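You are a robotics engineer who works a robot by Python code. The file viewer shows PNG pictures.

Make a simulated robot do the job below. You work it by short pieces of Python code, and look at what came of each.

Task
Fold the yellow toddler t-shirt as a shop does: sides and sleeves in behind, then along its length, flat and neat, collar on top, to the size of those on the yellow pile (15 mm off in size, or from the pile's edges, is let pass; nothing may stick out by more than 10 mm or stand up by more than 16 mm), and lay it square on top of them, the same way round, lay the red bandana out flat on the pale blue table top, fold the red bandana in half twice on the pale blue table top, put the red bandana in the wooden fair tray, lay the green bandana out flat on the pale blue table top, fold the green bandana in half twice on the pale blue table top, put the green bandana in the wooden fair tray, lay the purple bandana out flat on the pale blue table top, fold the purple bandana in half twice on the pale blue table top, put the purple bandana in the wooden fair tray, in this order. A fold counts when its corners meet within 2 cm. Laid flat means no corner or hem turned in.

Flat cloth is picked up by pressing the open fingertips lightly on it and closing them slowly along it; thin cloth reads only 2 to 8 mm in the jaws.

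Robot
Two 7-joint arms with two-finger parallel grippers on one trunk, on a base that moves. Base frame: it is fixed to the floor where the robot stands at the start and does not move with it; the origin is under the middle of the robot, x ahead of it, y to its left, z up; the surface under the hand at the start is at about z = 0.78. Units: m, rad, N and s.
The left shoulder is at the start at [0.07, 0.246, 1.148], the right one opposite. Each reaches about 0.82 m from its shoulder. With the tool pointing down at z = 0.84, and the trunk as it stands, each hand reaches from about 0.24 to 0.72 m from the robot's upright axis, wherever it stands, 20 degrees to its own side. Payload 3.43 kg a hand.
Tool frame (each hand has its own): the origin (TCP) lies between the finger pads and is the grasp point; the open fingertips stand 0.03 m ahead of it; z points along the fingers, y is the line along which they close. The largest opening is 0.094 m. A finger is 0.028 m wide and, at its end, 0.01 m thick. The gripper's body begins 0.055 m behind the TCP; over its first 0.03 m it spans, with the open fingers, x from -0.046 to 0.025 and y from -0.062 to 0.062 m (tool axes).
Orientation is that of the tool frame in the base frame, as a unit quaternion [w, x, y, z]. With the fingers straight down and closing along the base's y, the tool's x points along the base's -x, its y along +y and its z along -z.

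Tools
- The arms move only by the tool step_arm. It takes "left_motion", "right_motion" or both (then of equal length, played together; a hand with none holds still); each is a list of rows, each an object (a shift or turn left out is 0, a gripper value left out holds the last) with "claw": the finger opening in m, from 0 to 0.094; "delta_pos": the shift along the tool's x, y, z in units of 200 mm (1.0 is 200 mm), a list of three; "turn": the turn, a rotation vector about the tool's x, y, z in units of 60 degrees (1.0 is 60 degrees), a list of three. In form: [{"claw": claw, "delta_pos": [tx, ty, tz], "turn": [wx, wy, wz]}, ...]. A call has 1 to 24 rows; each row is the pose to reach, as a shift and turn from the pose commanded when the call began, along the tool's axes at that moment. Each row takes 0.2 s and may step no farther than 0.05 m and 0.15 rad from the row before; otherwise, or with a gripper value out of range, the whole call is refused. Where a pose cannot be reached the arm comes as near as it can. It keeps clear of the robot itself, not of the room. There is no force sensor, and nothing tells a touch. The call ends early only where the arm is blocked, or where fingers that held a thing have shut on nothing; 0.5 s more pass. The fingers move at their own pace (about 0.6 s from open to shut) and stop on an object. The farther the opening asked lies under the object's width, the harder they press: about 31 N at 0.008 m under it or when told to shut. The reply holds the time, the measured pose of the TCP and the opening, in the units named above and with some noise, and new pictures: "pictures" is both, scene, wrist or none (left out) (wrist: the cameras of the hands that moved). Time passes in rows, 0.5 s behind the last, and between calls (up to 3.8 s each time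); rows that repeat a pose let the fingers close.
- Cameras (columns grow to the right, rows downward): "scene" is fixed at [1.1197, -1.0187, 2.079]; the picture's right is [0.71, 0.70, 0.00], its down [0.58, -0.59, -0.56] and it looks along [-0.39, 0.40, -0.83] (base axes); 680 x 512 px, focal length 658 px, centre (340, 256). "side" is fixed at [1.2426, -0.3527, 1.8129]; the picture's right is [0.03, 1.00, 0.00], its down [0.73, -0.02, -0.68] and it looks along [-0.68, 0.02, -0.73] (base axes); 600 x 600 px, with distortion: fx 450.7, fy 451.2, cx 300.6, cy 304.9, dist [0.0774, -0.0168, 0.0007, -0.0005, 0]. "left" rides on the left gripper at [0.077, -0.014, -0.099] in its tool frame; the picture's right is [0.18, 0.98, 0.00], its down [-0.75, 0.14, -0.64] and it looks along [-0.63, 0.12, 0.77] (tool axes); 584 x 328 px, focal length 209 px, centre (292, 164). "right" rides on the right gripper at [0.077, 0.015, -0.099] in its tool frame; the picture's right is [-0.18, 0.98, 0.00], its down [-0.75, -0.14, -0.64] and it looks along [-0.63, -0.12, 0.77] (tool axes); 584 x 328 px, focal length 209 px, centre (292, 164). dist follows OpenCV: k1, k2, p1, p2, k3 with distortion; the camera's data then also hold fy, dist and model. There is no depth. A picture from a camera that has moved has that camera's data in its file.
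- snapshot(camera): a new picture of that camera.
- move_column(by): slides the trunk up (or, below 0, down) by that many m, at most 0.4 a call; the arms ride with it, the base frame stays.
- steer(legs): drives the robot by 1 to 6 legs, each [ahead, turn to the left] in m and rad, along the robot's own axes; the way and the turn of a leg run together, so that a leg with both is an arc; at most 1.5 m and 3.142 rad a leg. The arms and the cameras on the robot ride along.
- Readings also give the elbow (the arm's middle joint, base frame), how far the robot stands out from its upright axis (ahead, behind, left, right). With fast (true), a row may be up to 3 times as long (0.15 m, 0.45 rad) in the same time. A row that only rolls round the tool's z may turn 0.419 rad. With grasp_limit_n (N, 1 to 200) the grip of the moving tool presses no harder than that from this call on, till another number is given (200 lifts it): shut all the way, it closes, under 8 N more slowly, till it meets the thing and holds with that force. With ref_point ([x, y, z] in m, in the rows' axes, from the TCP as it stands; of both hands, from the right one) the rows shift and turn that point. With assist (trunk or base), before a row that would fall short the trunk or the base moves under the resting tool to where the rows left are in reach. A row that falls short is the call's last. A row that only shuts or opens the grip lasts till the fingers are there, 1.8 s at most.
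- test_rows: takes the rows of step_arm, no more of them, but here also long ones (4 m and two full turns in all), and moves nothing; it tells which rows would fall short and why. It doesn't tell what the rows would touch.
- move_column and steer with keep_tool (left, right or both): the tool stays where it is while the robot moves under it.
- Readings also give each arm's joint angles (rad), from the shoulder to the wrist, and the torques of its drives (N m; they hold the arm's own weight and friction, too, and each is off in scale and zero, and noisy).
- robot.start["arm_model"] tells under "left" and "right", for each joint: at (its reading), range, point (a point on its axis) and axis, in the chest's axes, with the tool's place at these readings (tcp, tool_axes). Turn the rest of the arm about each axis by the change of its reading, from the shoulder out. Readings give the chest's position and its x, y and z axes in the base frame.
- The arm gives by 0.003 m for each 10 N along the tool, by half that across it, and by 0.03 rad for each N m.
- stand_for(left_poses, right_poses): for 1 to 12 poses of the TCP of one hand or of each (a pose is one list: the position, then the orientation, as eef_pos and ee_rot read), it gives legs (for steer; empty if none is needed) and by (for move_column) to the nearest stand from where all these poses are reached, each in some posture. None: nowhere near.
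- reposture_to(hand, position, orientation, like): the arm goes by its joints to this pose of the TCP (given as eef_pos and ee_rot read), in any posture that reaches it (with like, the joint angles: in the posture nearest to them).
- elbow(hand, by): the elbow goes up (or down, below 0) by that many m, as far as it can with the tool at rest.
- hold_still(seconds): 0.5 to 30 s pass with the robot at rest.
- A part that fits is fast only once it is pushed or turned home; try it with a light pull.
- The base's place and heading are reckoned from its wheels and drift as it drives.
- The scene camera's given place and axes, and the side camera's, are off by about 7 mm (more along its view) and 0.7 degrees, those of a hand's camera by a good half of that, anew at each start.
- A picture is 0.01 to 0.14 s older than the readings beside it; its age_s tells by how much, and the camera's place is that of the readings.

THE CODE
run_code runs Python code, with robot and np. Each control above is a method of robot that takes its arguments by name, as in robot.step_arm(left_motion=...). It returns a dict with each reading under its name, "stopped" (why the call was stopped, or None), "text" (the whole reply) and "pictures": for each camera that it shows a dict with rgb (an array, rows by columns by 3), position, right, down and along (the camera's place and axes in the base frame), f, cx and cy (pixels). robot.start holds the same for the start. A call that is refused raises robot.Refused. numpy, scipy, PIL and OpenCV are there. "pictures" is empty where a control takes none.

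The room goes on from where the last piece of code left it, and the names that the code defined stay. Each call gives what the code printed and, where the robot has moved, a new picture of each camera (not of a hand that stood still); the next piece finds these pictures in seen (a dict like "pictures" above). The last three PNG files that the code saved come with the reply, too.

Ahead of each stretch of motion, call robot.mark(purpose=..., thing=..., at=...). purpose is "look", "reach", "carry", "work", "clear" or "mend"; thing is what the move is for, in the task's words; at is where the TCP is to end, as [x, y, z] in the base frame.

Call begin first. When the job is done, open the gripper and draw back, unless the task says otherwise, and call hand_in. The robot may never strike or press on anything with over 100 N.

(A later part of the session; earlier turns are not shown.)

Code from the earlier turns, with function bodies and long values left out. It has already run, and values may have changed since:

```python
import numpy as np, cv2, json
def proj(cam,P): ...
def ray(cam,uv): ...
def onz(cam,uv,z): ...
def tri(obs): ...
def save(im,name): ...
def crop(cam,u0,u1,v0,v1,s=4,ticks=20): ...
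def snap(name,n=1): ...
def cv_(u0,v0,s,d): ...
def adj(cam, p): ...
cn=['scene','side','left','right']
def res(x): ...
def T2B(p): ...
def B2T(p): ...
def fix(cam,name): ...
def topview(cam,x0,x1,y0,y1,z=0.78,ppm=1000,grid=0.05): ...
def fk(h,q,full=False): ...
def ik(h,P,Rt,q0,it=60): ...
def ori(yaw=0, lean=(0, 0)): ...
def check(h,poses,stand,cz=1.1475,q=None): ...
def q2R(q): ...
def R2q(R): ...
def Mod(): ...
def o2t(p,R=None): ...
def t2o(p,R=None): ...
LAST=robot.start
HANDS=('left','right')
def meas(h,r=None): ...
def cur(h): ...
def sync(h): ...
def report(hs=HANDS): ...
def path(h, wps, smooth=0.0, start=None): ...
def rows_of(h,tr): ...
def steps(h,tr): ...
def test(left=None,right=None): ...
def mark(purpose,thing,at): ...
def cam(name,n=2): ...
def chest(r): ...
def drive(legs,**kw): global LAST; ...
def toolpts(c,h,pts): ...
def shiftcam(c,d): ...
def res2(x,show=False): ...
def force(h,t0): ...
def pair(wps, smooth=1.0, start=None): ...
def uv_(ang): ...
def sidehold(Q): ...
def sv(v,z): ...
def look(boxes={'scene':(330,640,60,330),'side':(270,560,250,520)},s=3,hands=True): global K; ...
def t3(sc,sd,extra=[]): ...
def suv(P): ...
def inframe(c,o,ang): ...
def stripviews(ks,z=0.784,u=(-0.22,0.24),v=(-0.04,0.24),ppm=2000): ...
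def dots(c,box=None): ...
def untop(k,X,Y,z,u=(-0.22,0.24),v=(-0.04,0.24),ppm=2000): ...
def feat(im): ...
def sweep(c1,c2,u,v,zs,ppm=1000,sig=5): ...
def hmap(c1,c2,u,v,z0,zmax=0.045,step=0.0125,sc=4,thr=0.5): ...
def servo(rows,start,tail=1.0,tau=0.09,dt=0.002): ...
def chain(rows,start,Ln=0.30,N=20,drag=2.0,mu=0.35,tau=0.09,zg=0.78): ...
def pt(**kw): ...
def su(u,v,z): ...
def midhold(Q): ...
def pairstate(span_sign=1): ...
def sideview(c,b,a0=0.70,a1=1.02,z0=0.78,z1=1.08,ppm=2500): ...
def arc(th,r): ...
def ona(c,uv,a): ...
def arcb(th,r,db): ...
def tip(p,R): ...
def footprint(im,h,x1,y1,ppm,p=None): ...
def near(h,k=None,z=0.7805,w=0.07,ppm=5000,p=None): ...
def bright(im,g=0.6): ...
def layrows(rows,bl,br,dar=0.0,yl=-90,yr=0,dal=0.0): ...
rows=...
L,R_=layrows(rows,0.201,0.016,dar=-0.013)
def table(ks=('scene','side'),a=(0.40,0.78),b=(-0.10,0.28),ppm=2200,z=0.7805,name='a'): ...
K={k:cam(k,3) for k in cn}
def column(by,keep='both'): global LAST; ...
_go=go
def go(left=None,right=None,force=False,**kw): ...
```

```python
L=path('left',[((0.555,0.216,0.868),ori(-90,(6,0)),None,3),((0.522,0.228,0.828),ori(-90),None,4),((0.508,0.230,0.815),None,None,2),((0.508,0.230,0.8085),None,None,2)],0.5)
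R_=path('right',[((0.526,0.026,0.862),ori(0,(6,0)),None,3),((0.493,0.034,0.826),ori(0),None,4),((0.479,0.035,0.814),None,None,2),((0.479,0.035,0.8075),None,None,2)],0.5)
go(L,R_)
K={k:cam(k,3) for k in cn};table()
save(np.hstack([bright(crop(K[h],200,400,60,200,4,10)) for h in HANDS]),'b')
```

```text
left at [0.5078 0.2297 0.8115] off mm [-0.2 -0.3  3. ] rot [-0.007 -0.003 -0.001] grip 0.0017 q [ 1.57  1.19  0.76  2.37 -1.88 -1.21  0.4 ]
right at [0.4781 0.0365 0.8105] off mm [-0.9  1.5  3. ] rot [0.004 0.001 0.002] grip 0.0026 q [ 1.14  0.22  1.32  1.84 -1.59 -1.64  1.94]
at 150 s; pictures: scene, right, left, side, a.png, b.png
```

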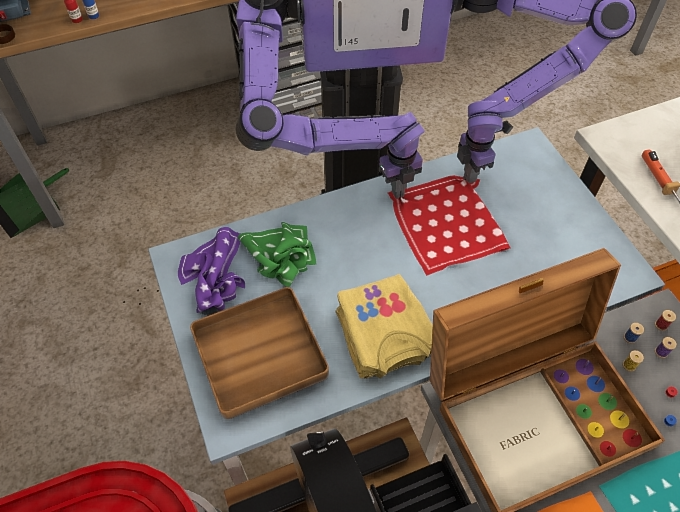

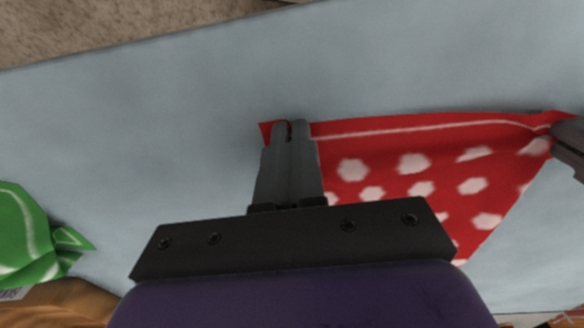

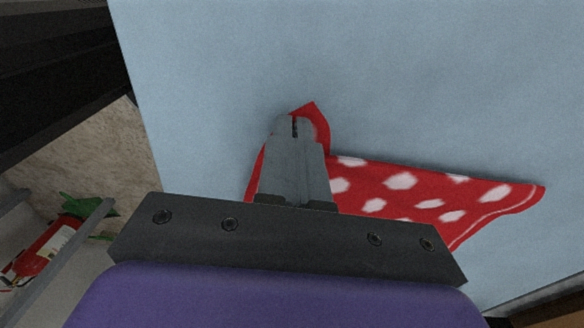

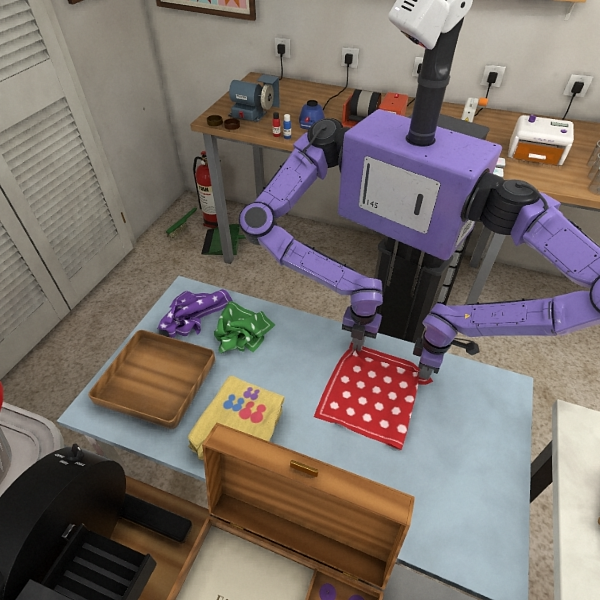

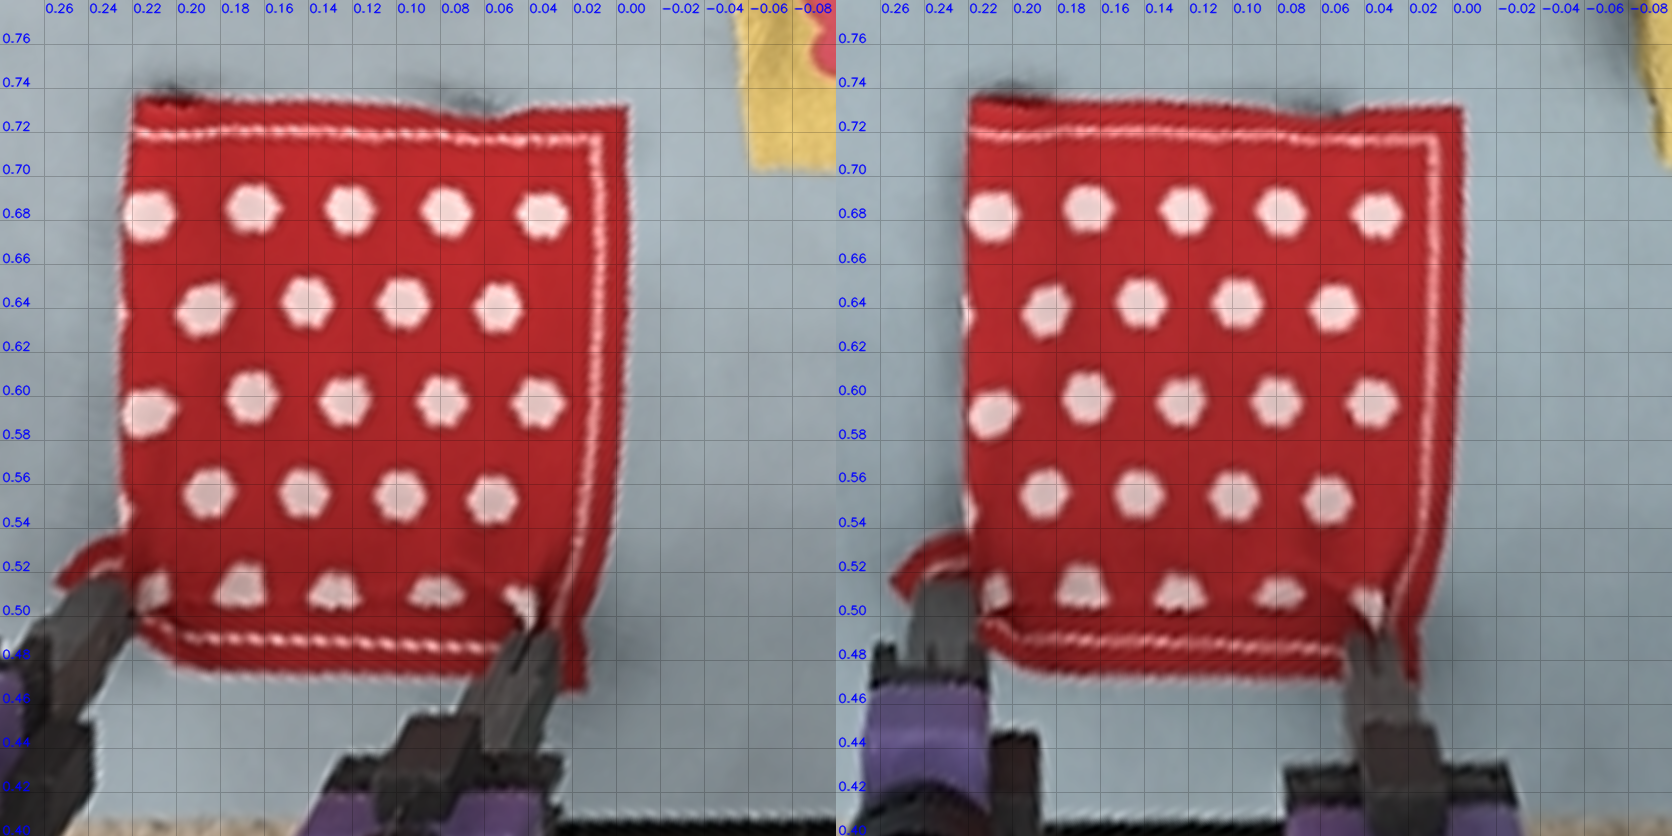

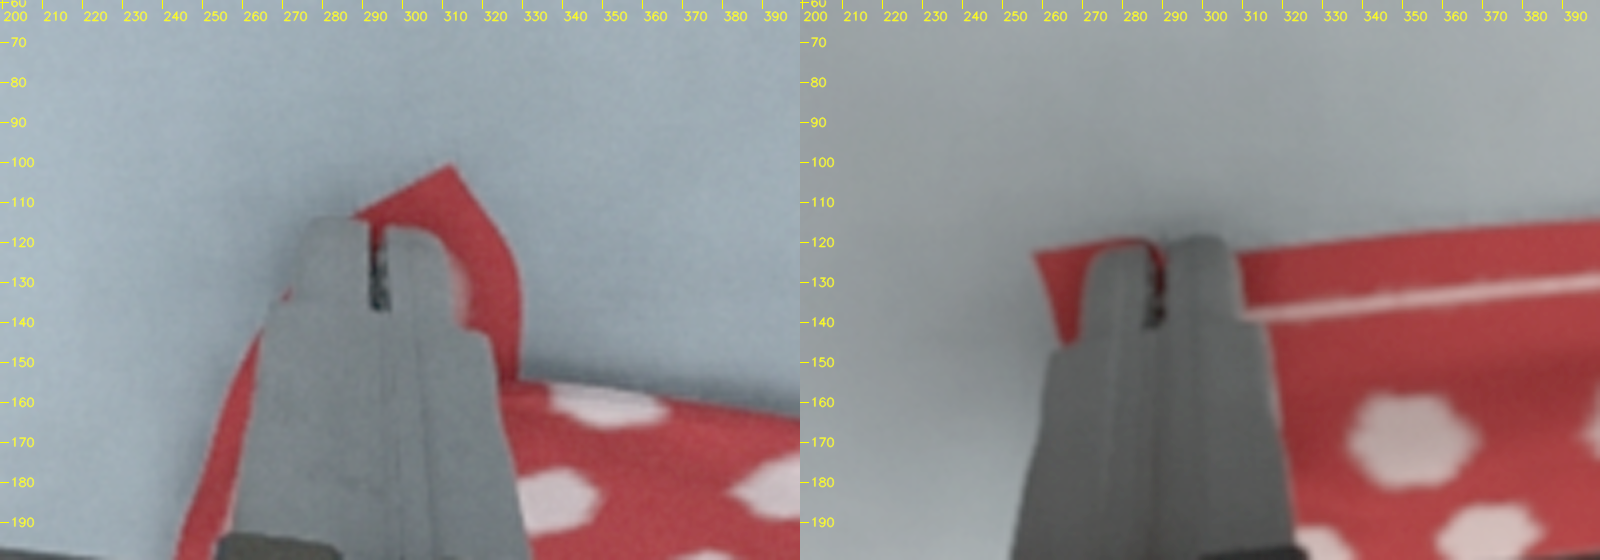

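```python
mark('clear','red bandana',(0.5,0.23,0.87))
L=path('left',[((0.495,0.232,0.809),None,0.028,5),((0.495,0.232,0.82),None,None,2),((0.52,0.235,0.875),None,None,4)],0)
go(L)
K={k:cam(k,3) for k in cn};table(('scene','left'),b=(-0.06,0.32))
save(bright(crop(K['left'],200,520,40,220,5,10)),'b')
```

```text
left at [0.5197 0.2353 0.8758] off mm [-0.3  0.3  0.8] rot [-0.001  0.006 -0.001] grip 0.0278 q [ 1.78  1.34  0.78  2.48 -1.63 -1.4   0.32]
at 153 s; pictures: scene, left, side, a.png, b.png
```

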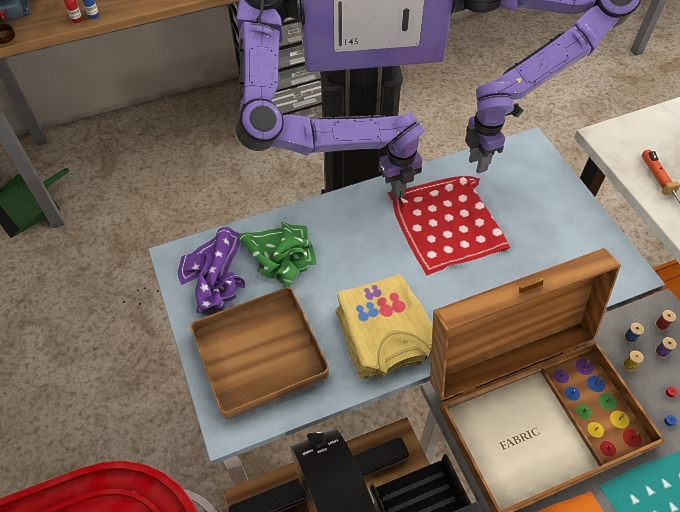

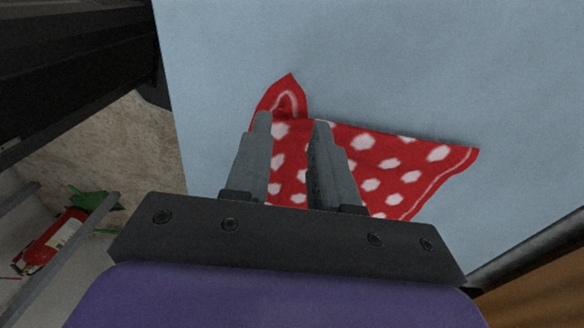

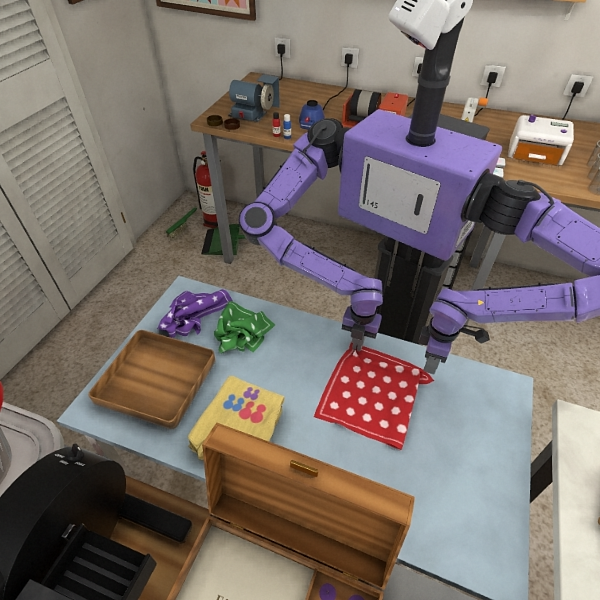

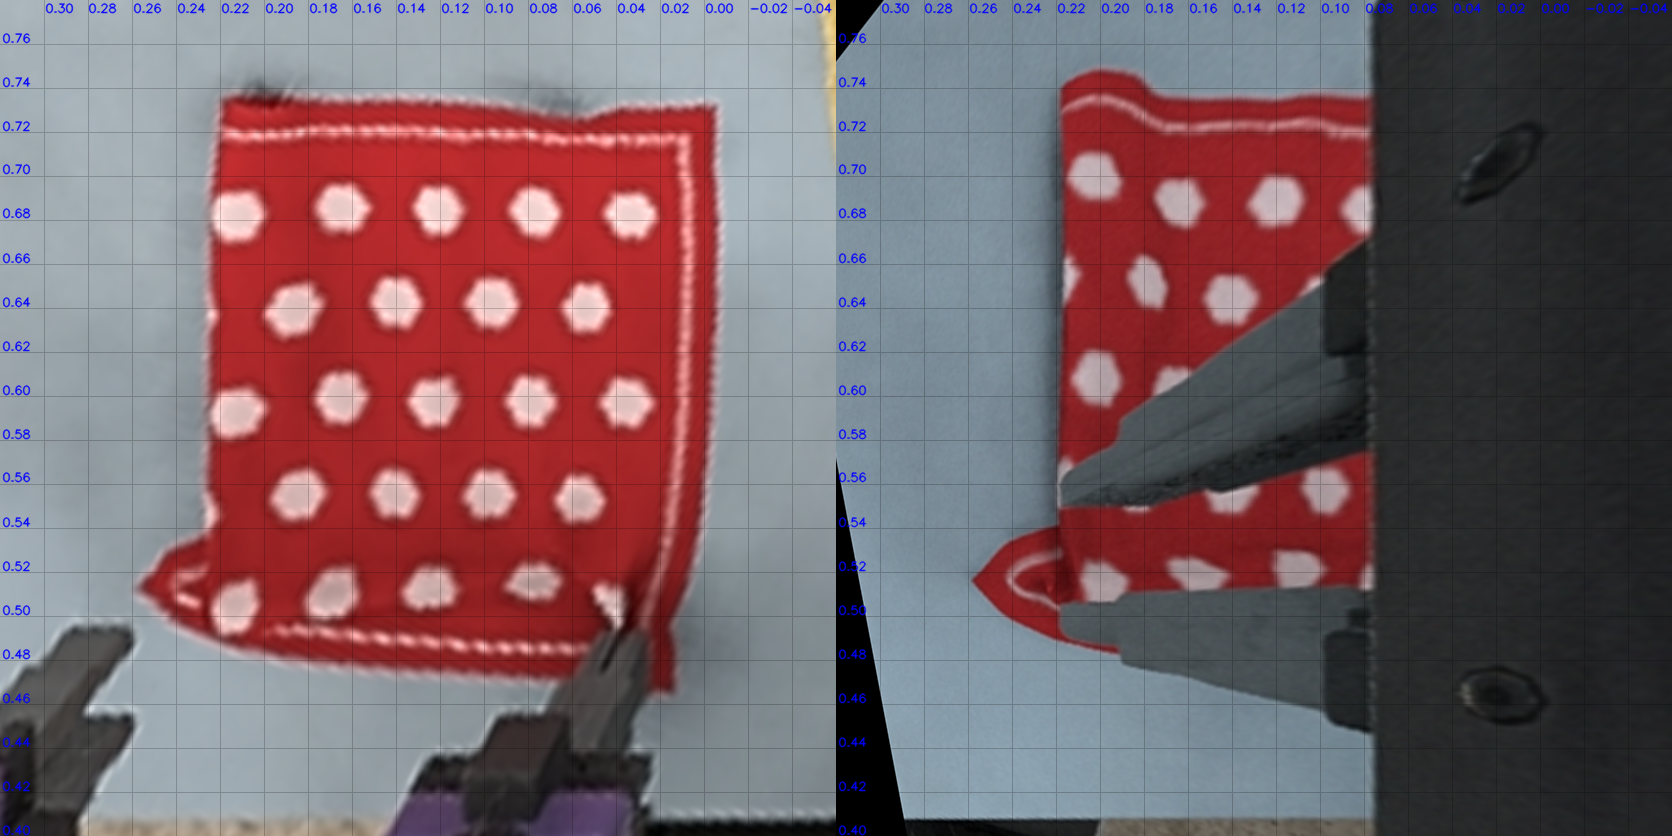

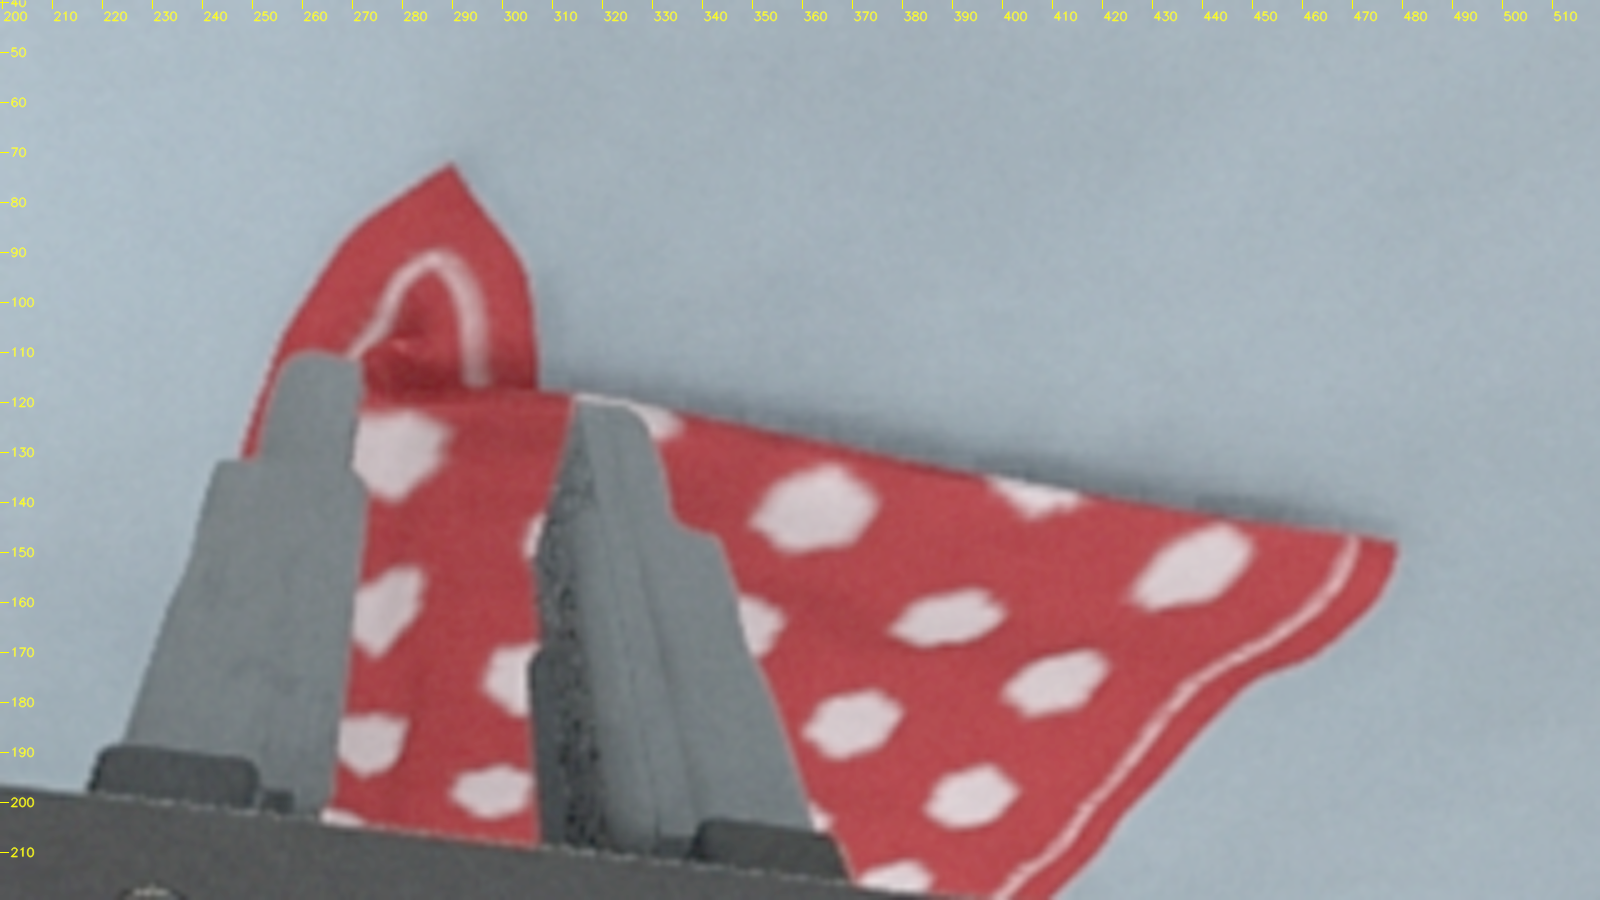

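```python
report()
```

```text
left at [0.5197 0.2353 0.8758] off mm [-0.3  0.3  0.8] rot [-0.001  0.006 -0.001] grip 0.0278 q [ 1.78  1.34  0.78  2.48 -1.63 -1.4   0.32]
right at [0.4781 0.0361 0.8105] off mm [-0.9  1.1  3. ] rot [0.    0.    0.002] grip 0.0023 q [ 1.14  0.22  1.32  1.84 -1.59 -1.64  1.94]
at 153 s; pictures: none, as the robot has not moved
```

```python
K={k:cam(k,3) for k in cn}
table(a=(0.42,0.80),b=(-0.08,0.32),ppm=2000,name='a')
save(np.hstack([cv2.resize(K[k]['rgb'],None,fx=1.5,fy=1.5,interpolation=cv2.INTER_CUBIC) for k in ('left','right')]),'b')
save(np.hstack([cv2.resize(K['scene']['rgb'],None,fx=1.5,fy=1.5,interpolation=cv2.INTER_CUBIC),cv2.resize(K['side']['rgb'],(768,768),interpolation=cv2.INTER_CUBIC)]),'c')
```

```text
at 153 s; pictures: a.png, b.png, c.png
```

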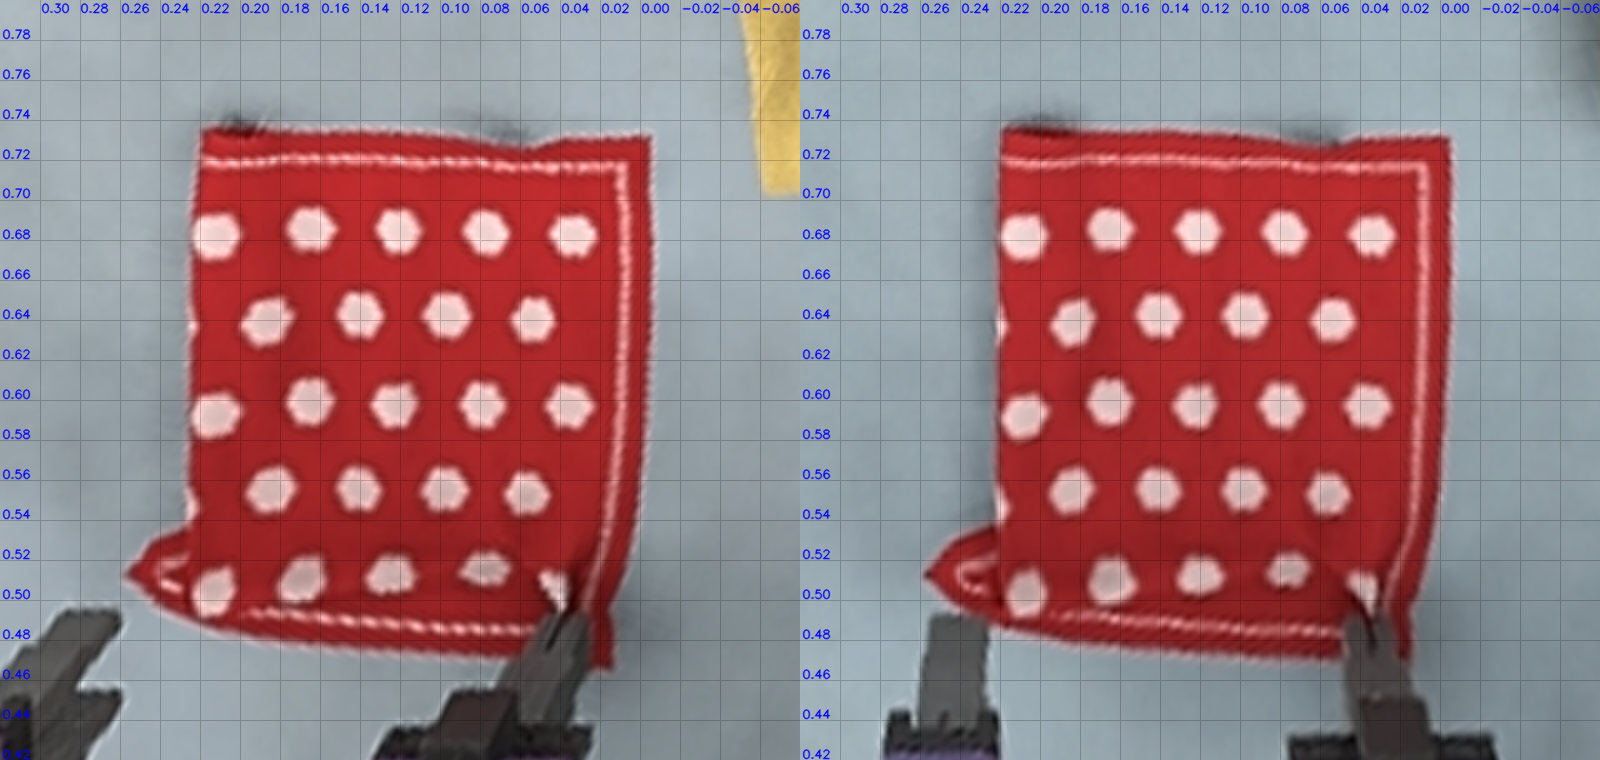

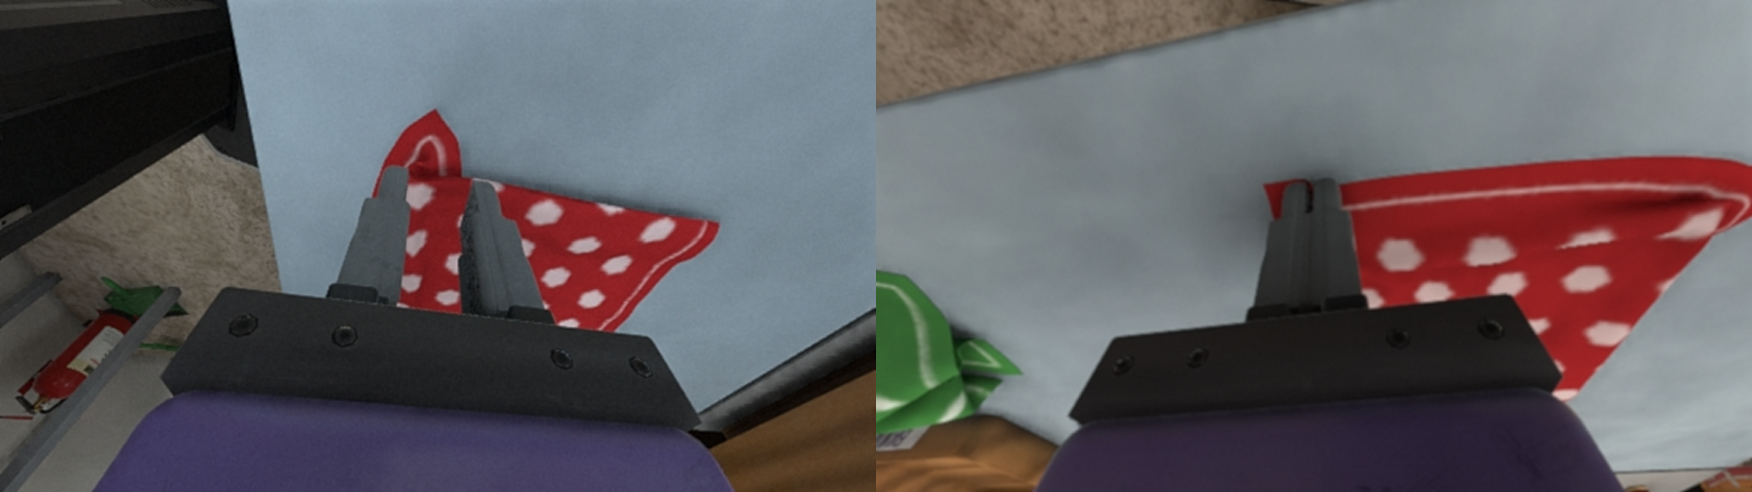

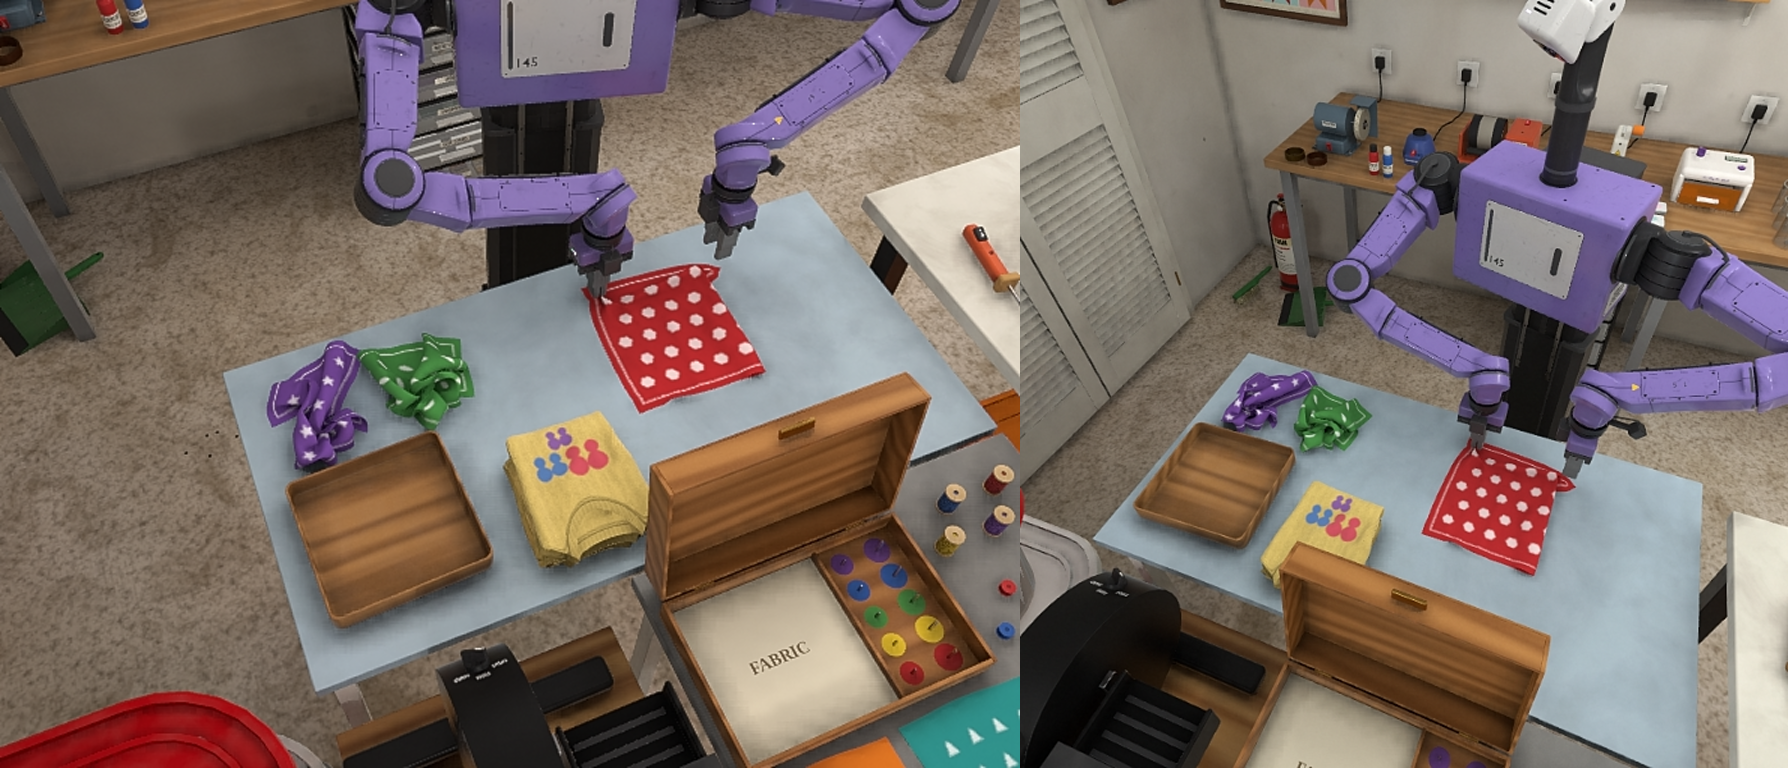

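```python
ims=[topview(K[k],0.46,0.58,0.15,0.28,0.7805,4200,0.01) for k in ('scene','side','left')]
save(np.hstack(ims),'a')
save(np.hstack([crop(K['left'],230,350,60,160,7),crop(K['right'],464,584,80,180,7)]),'b')
```

```text
at 153 s; pictures: a.png, b.png
```

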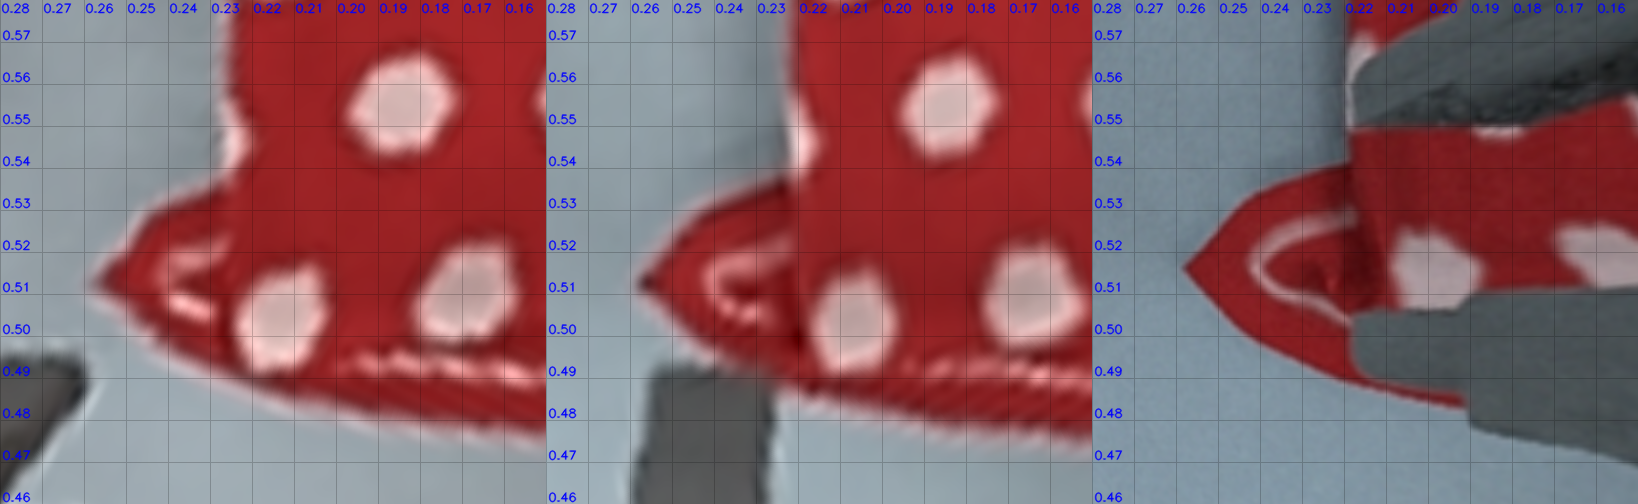

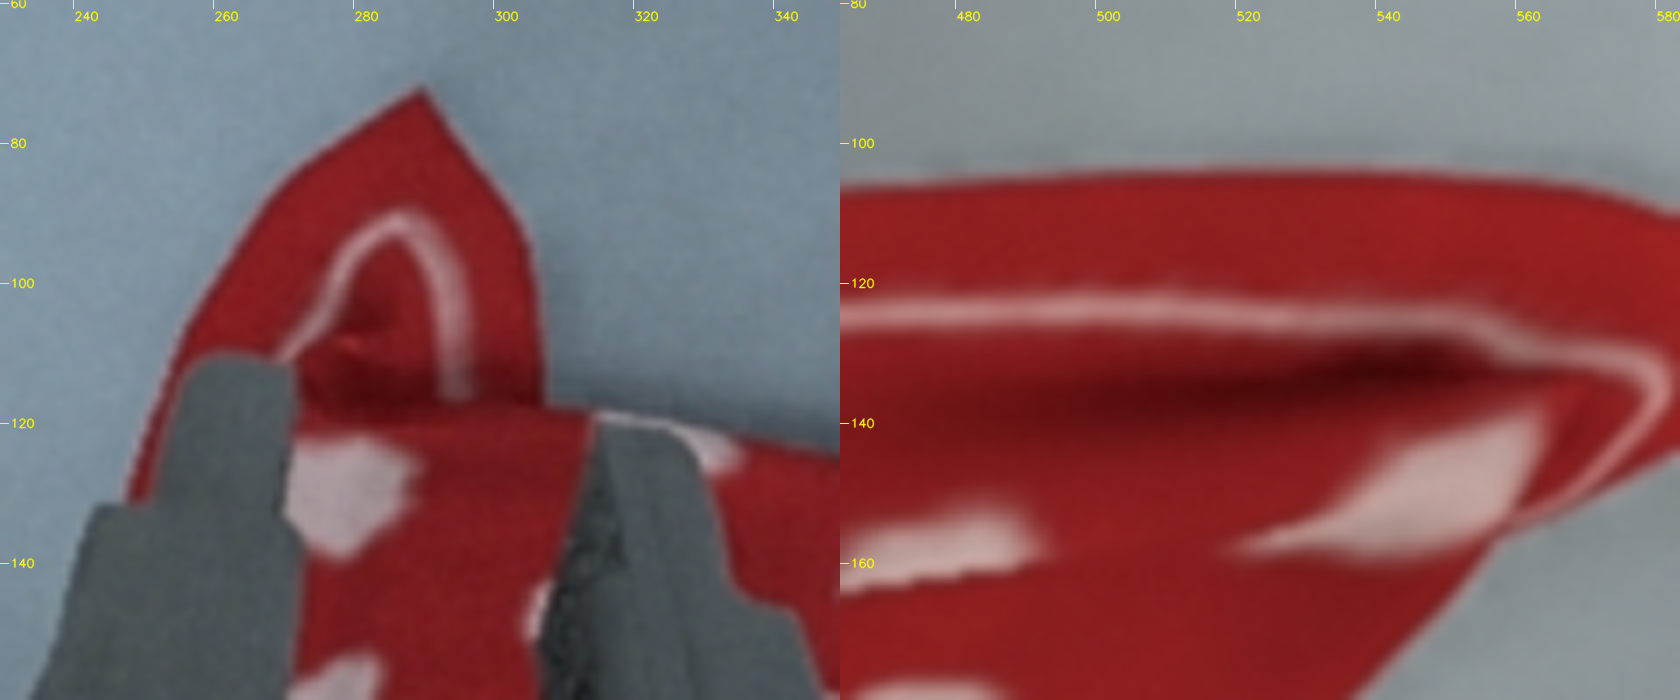

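```python
mark('mend','red bandana',(0.507,0.2376,0.8075))
go(left=path('left',[((0.507,0.2376,0.832),ori(-37),0.032,7)]))
K['left']=cam('left',3)
save(np.hstack([near('left'),crop(K['left'],220,360,70,170,7)]),'a')
```

```text
left at [0.5069 0.2382 0.8331] off mm [-0.1  0.6  1.1] rot [ 0.002 -0.     0.001] grip 0.0307 q [ 1.63  1.27  0.76  2.43 -1.82 -1.29  1.29]
at 155 s; pictures: scene, left, side, a.png
```

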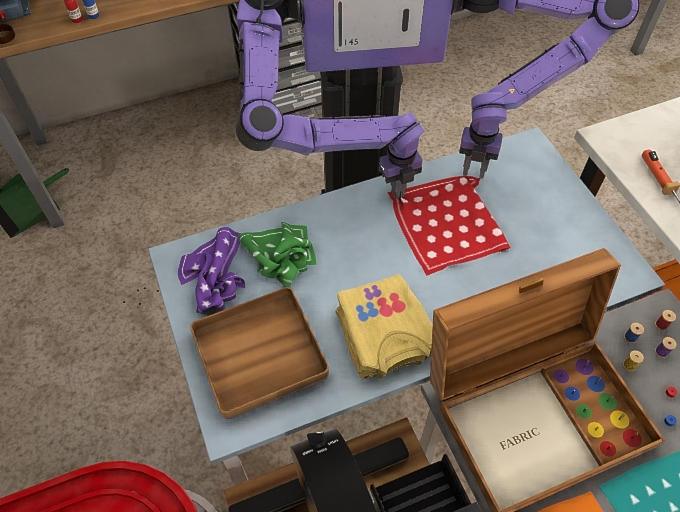

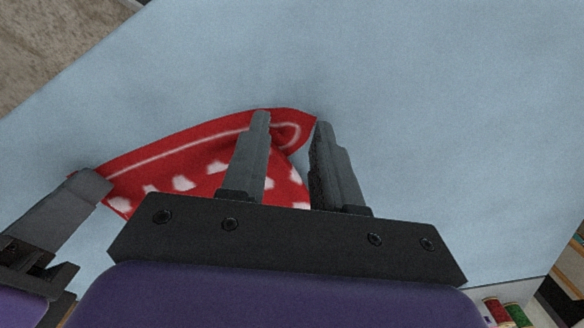

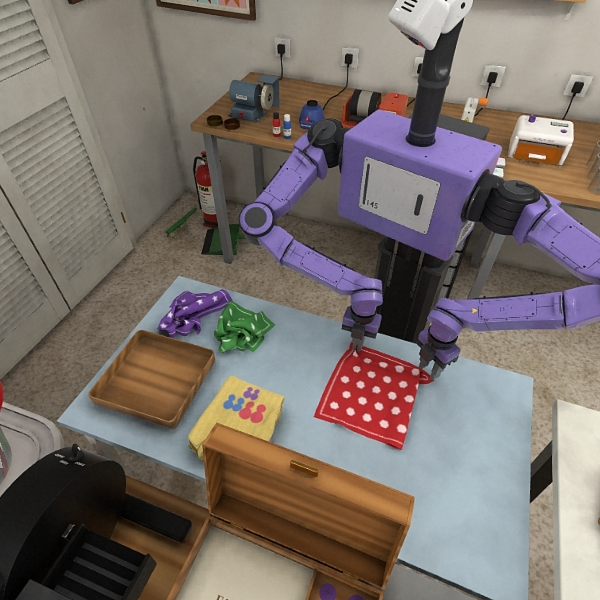

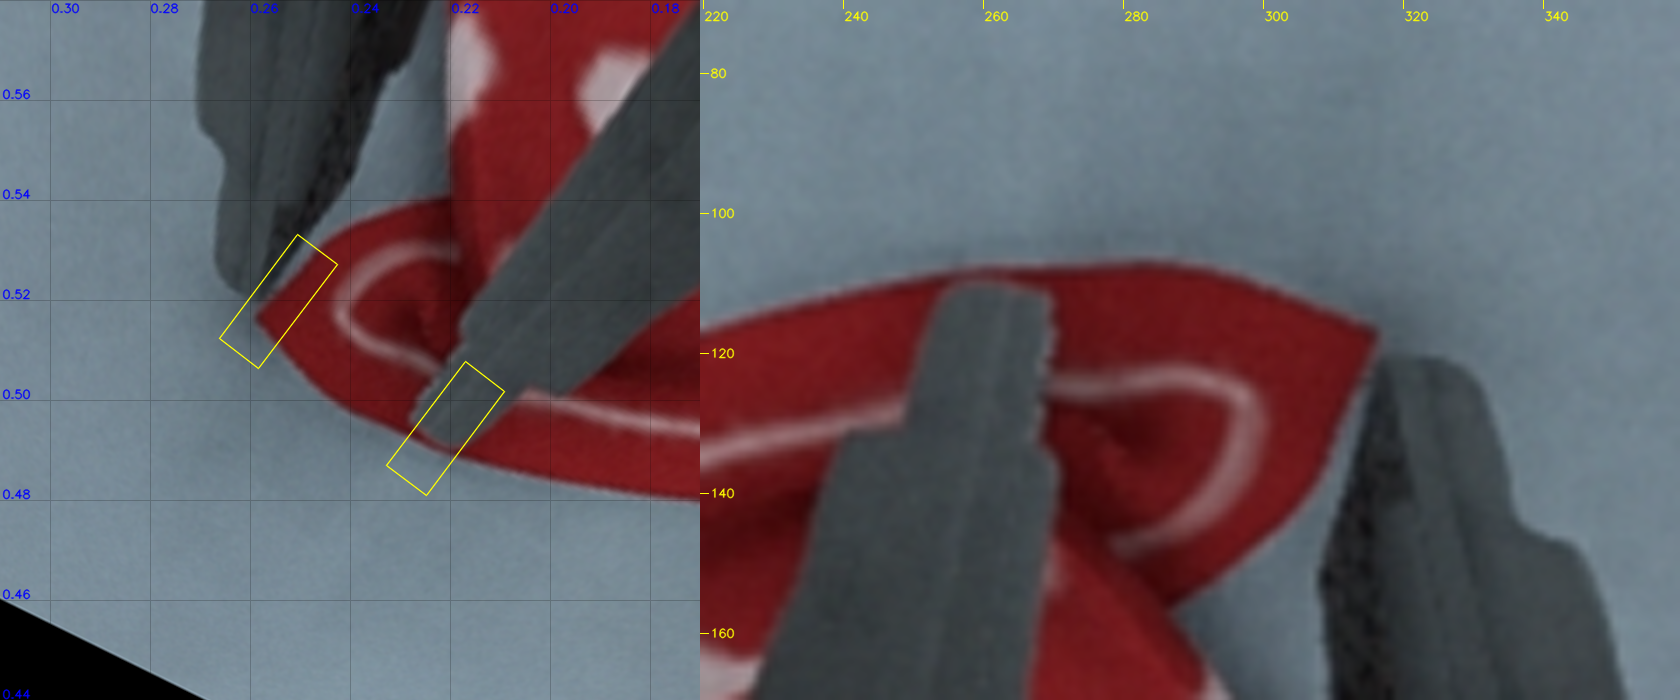

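```python
go(left=path('left',[((0.5058,0.2345,0.815),None,None,2),((0.5058,0.2345,0.8072),None,None,2),(None,None,None,1),(None,None,0.0,7)]))
K['left']=cam('left',3)
save(np.hstack([near('left'),crop(K['left'],220,360,70,170,7)]),'a')
```

```text
left at [0.5048 0.233  0.8114] off mm [-1.  -1.5  4.2] rot [-0.006  0.003  0.002] grip 0.0078 q [ 1.58  1.2   0.75  2.37 -1.88 -1.21  1.32]
at 163 s; pictures: scene, left, side, a.png
```

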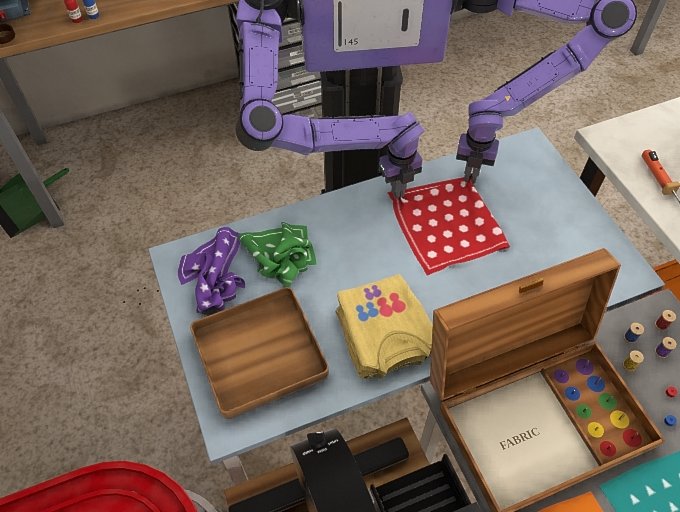

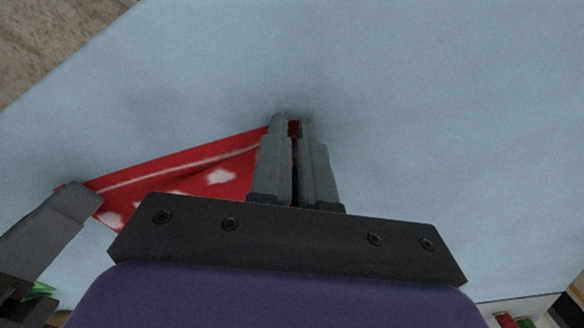

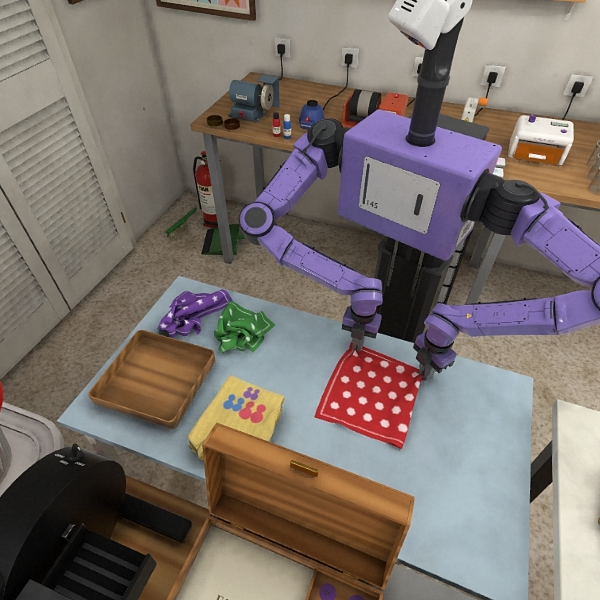

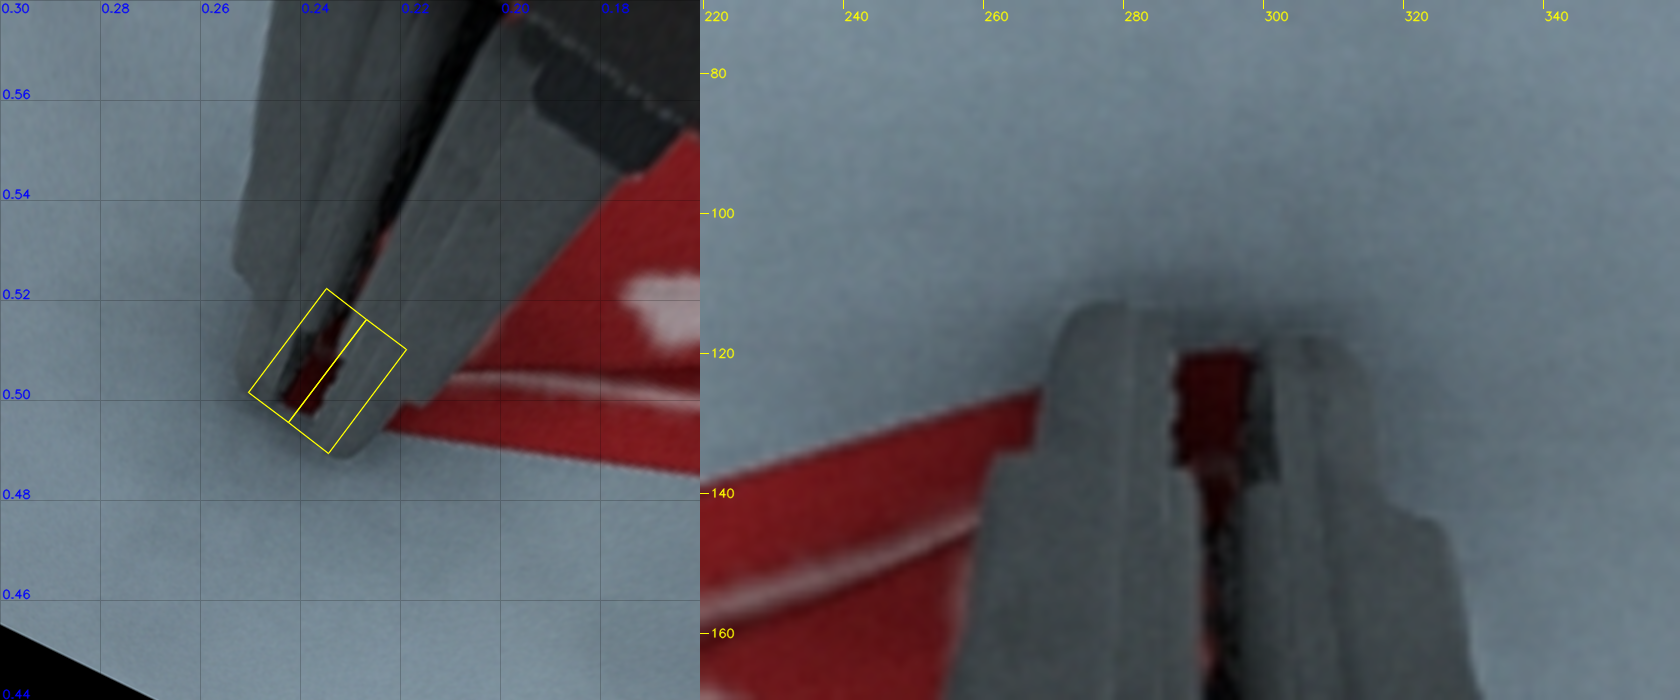

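```python
mark('mend','red bandana',(0.74,0.225,1.10))
Lp=path('left',[((0.512,0.226,0.835),ori(-25),0.0,2),((0.60,0.222,0.95),ori(0),0.0,5),((0.73,0.222,1.10),ori(0),0.0,7)],smooth=0.8)
Rp=path('right',[((0.495,0.035,0.835),ori(0),0.0,2),((0.60,0.032,0.95),ori(0),0.0,5),((0.73,0.032,1.10),ori(0),0.0,7)],smooth=0.8)
go(Lp,Rp)
look({'scene':(380,600,40,300),'side':(300,500,260,480)},s=4)
save(np.hstack([cv2.resize(K[k]['rgb'],None,fx=1.5,fy=1.5,interpolation=cv2.INTER_CUBIC) for k in ('left','right')]),'b')
```

```text
left at [0.7304 0.2224 1.1013] off mm [0.4 0.4 1.3] rot [-0.002 -0.    -0.   ] grip 0.002 q [ 2.12  1.05  1.14  1.8  -0.69 -1.9   1.58]
right at [0.73   0.0319 1.1005] off mm [-0.  -0.1  0.5] rot [-0.002 -0.    -0.007] grip 0.0023 q [ 1.66 -0.22  1.73  0.79 -0.86 -2.15  1.48]
at 168 s; pictures: scene, right, left, side, a.png, b.png
```

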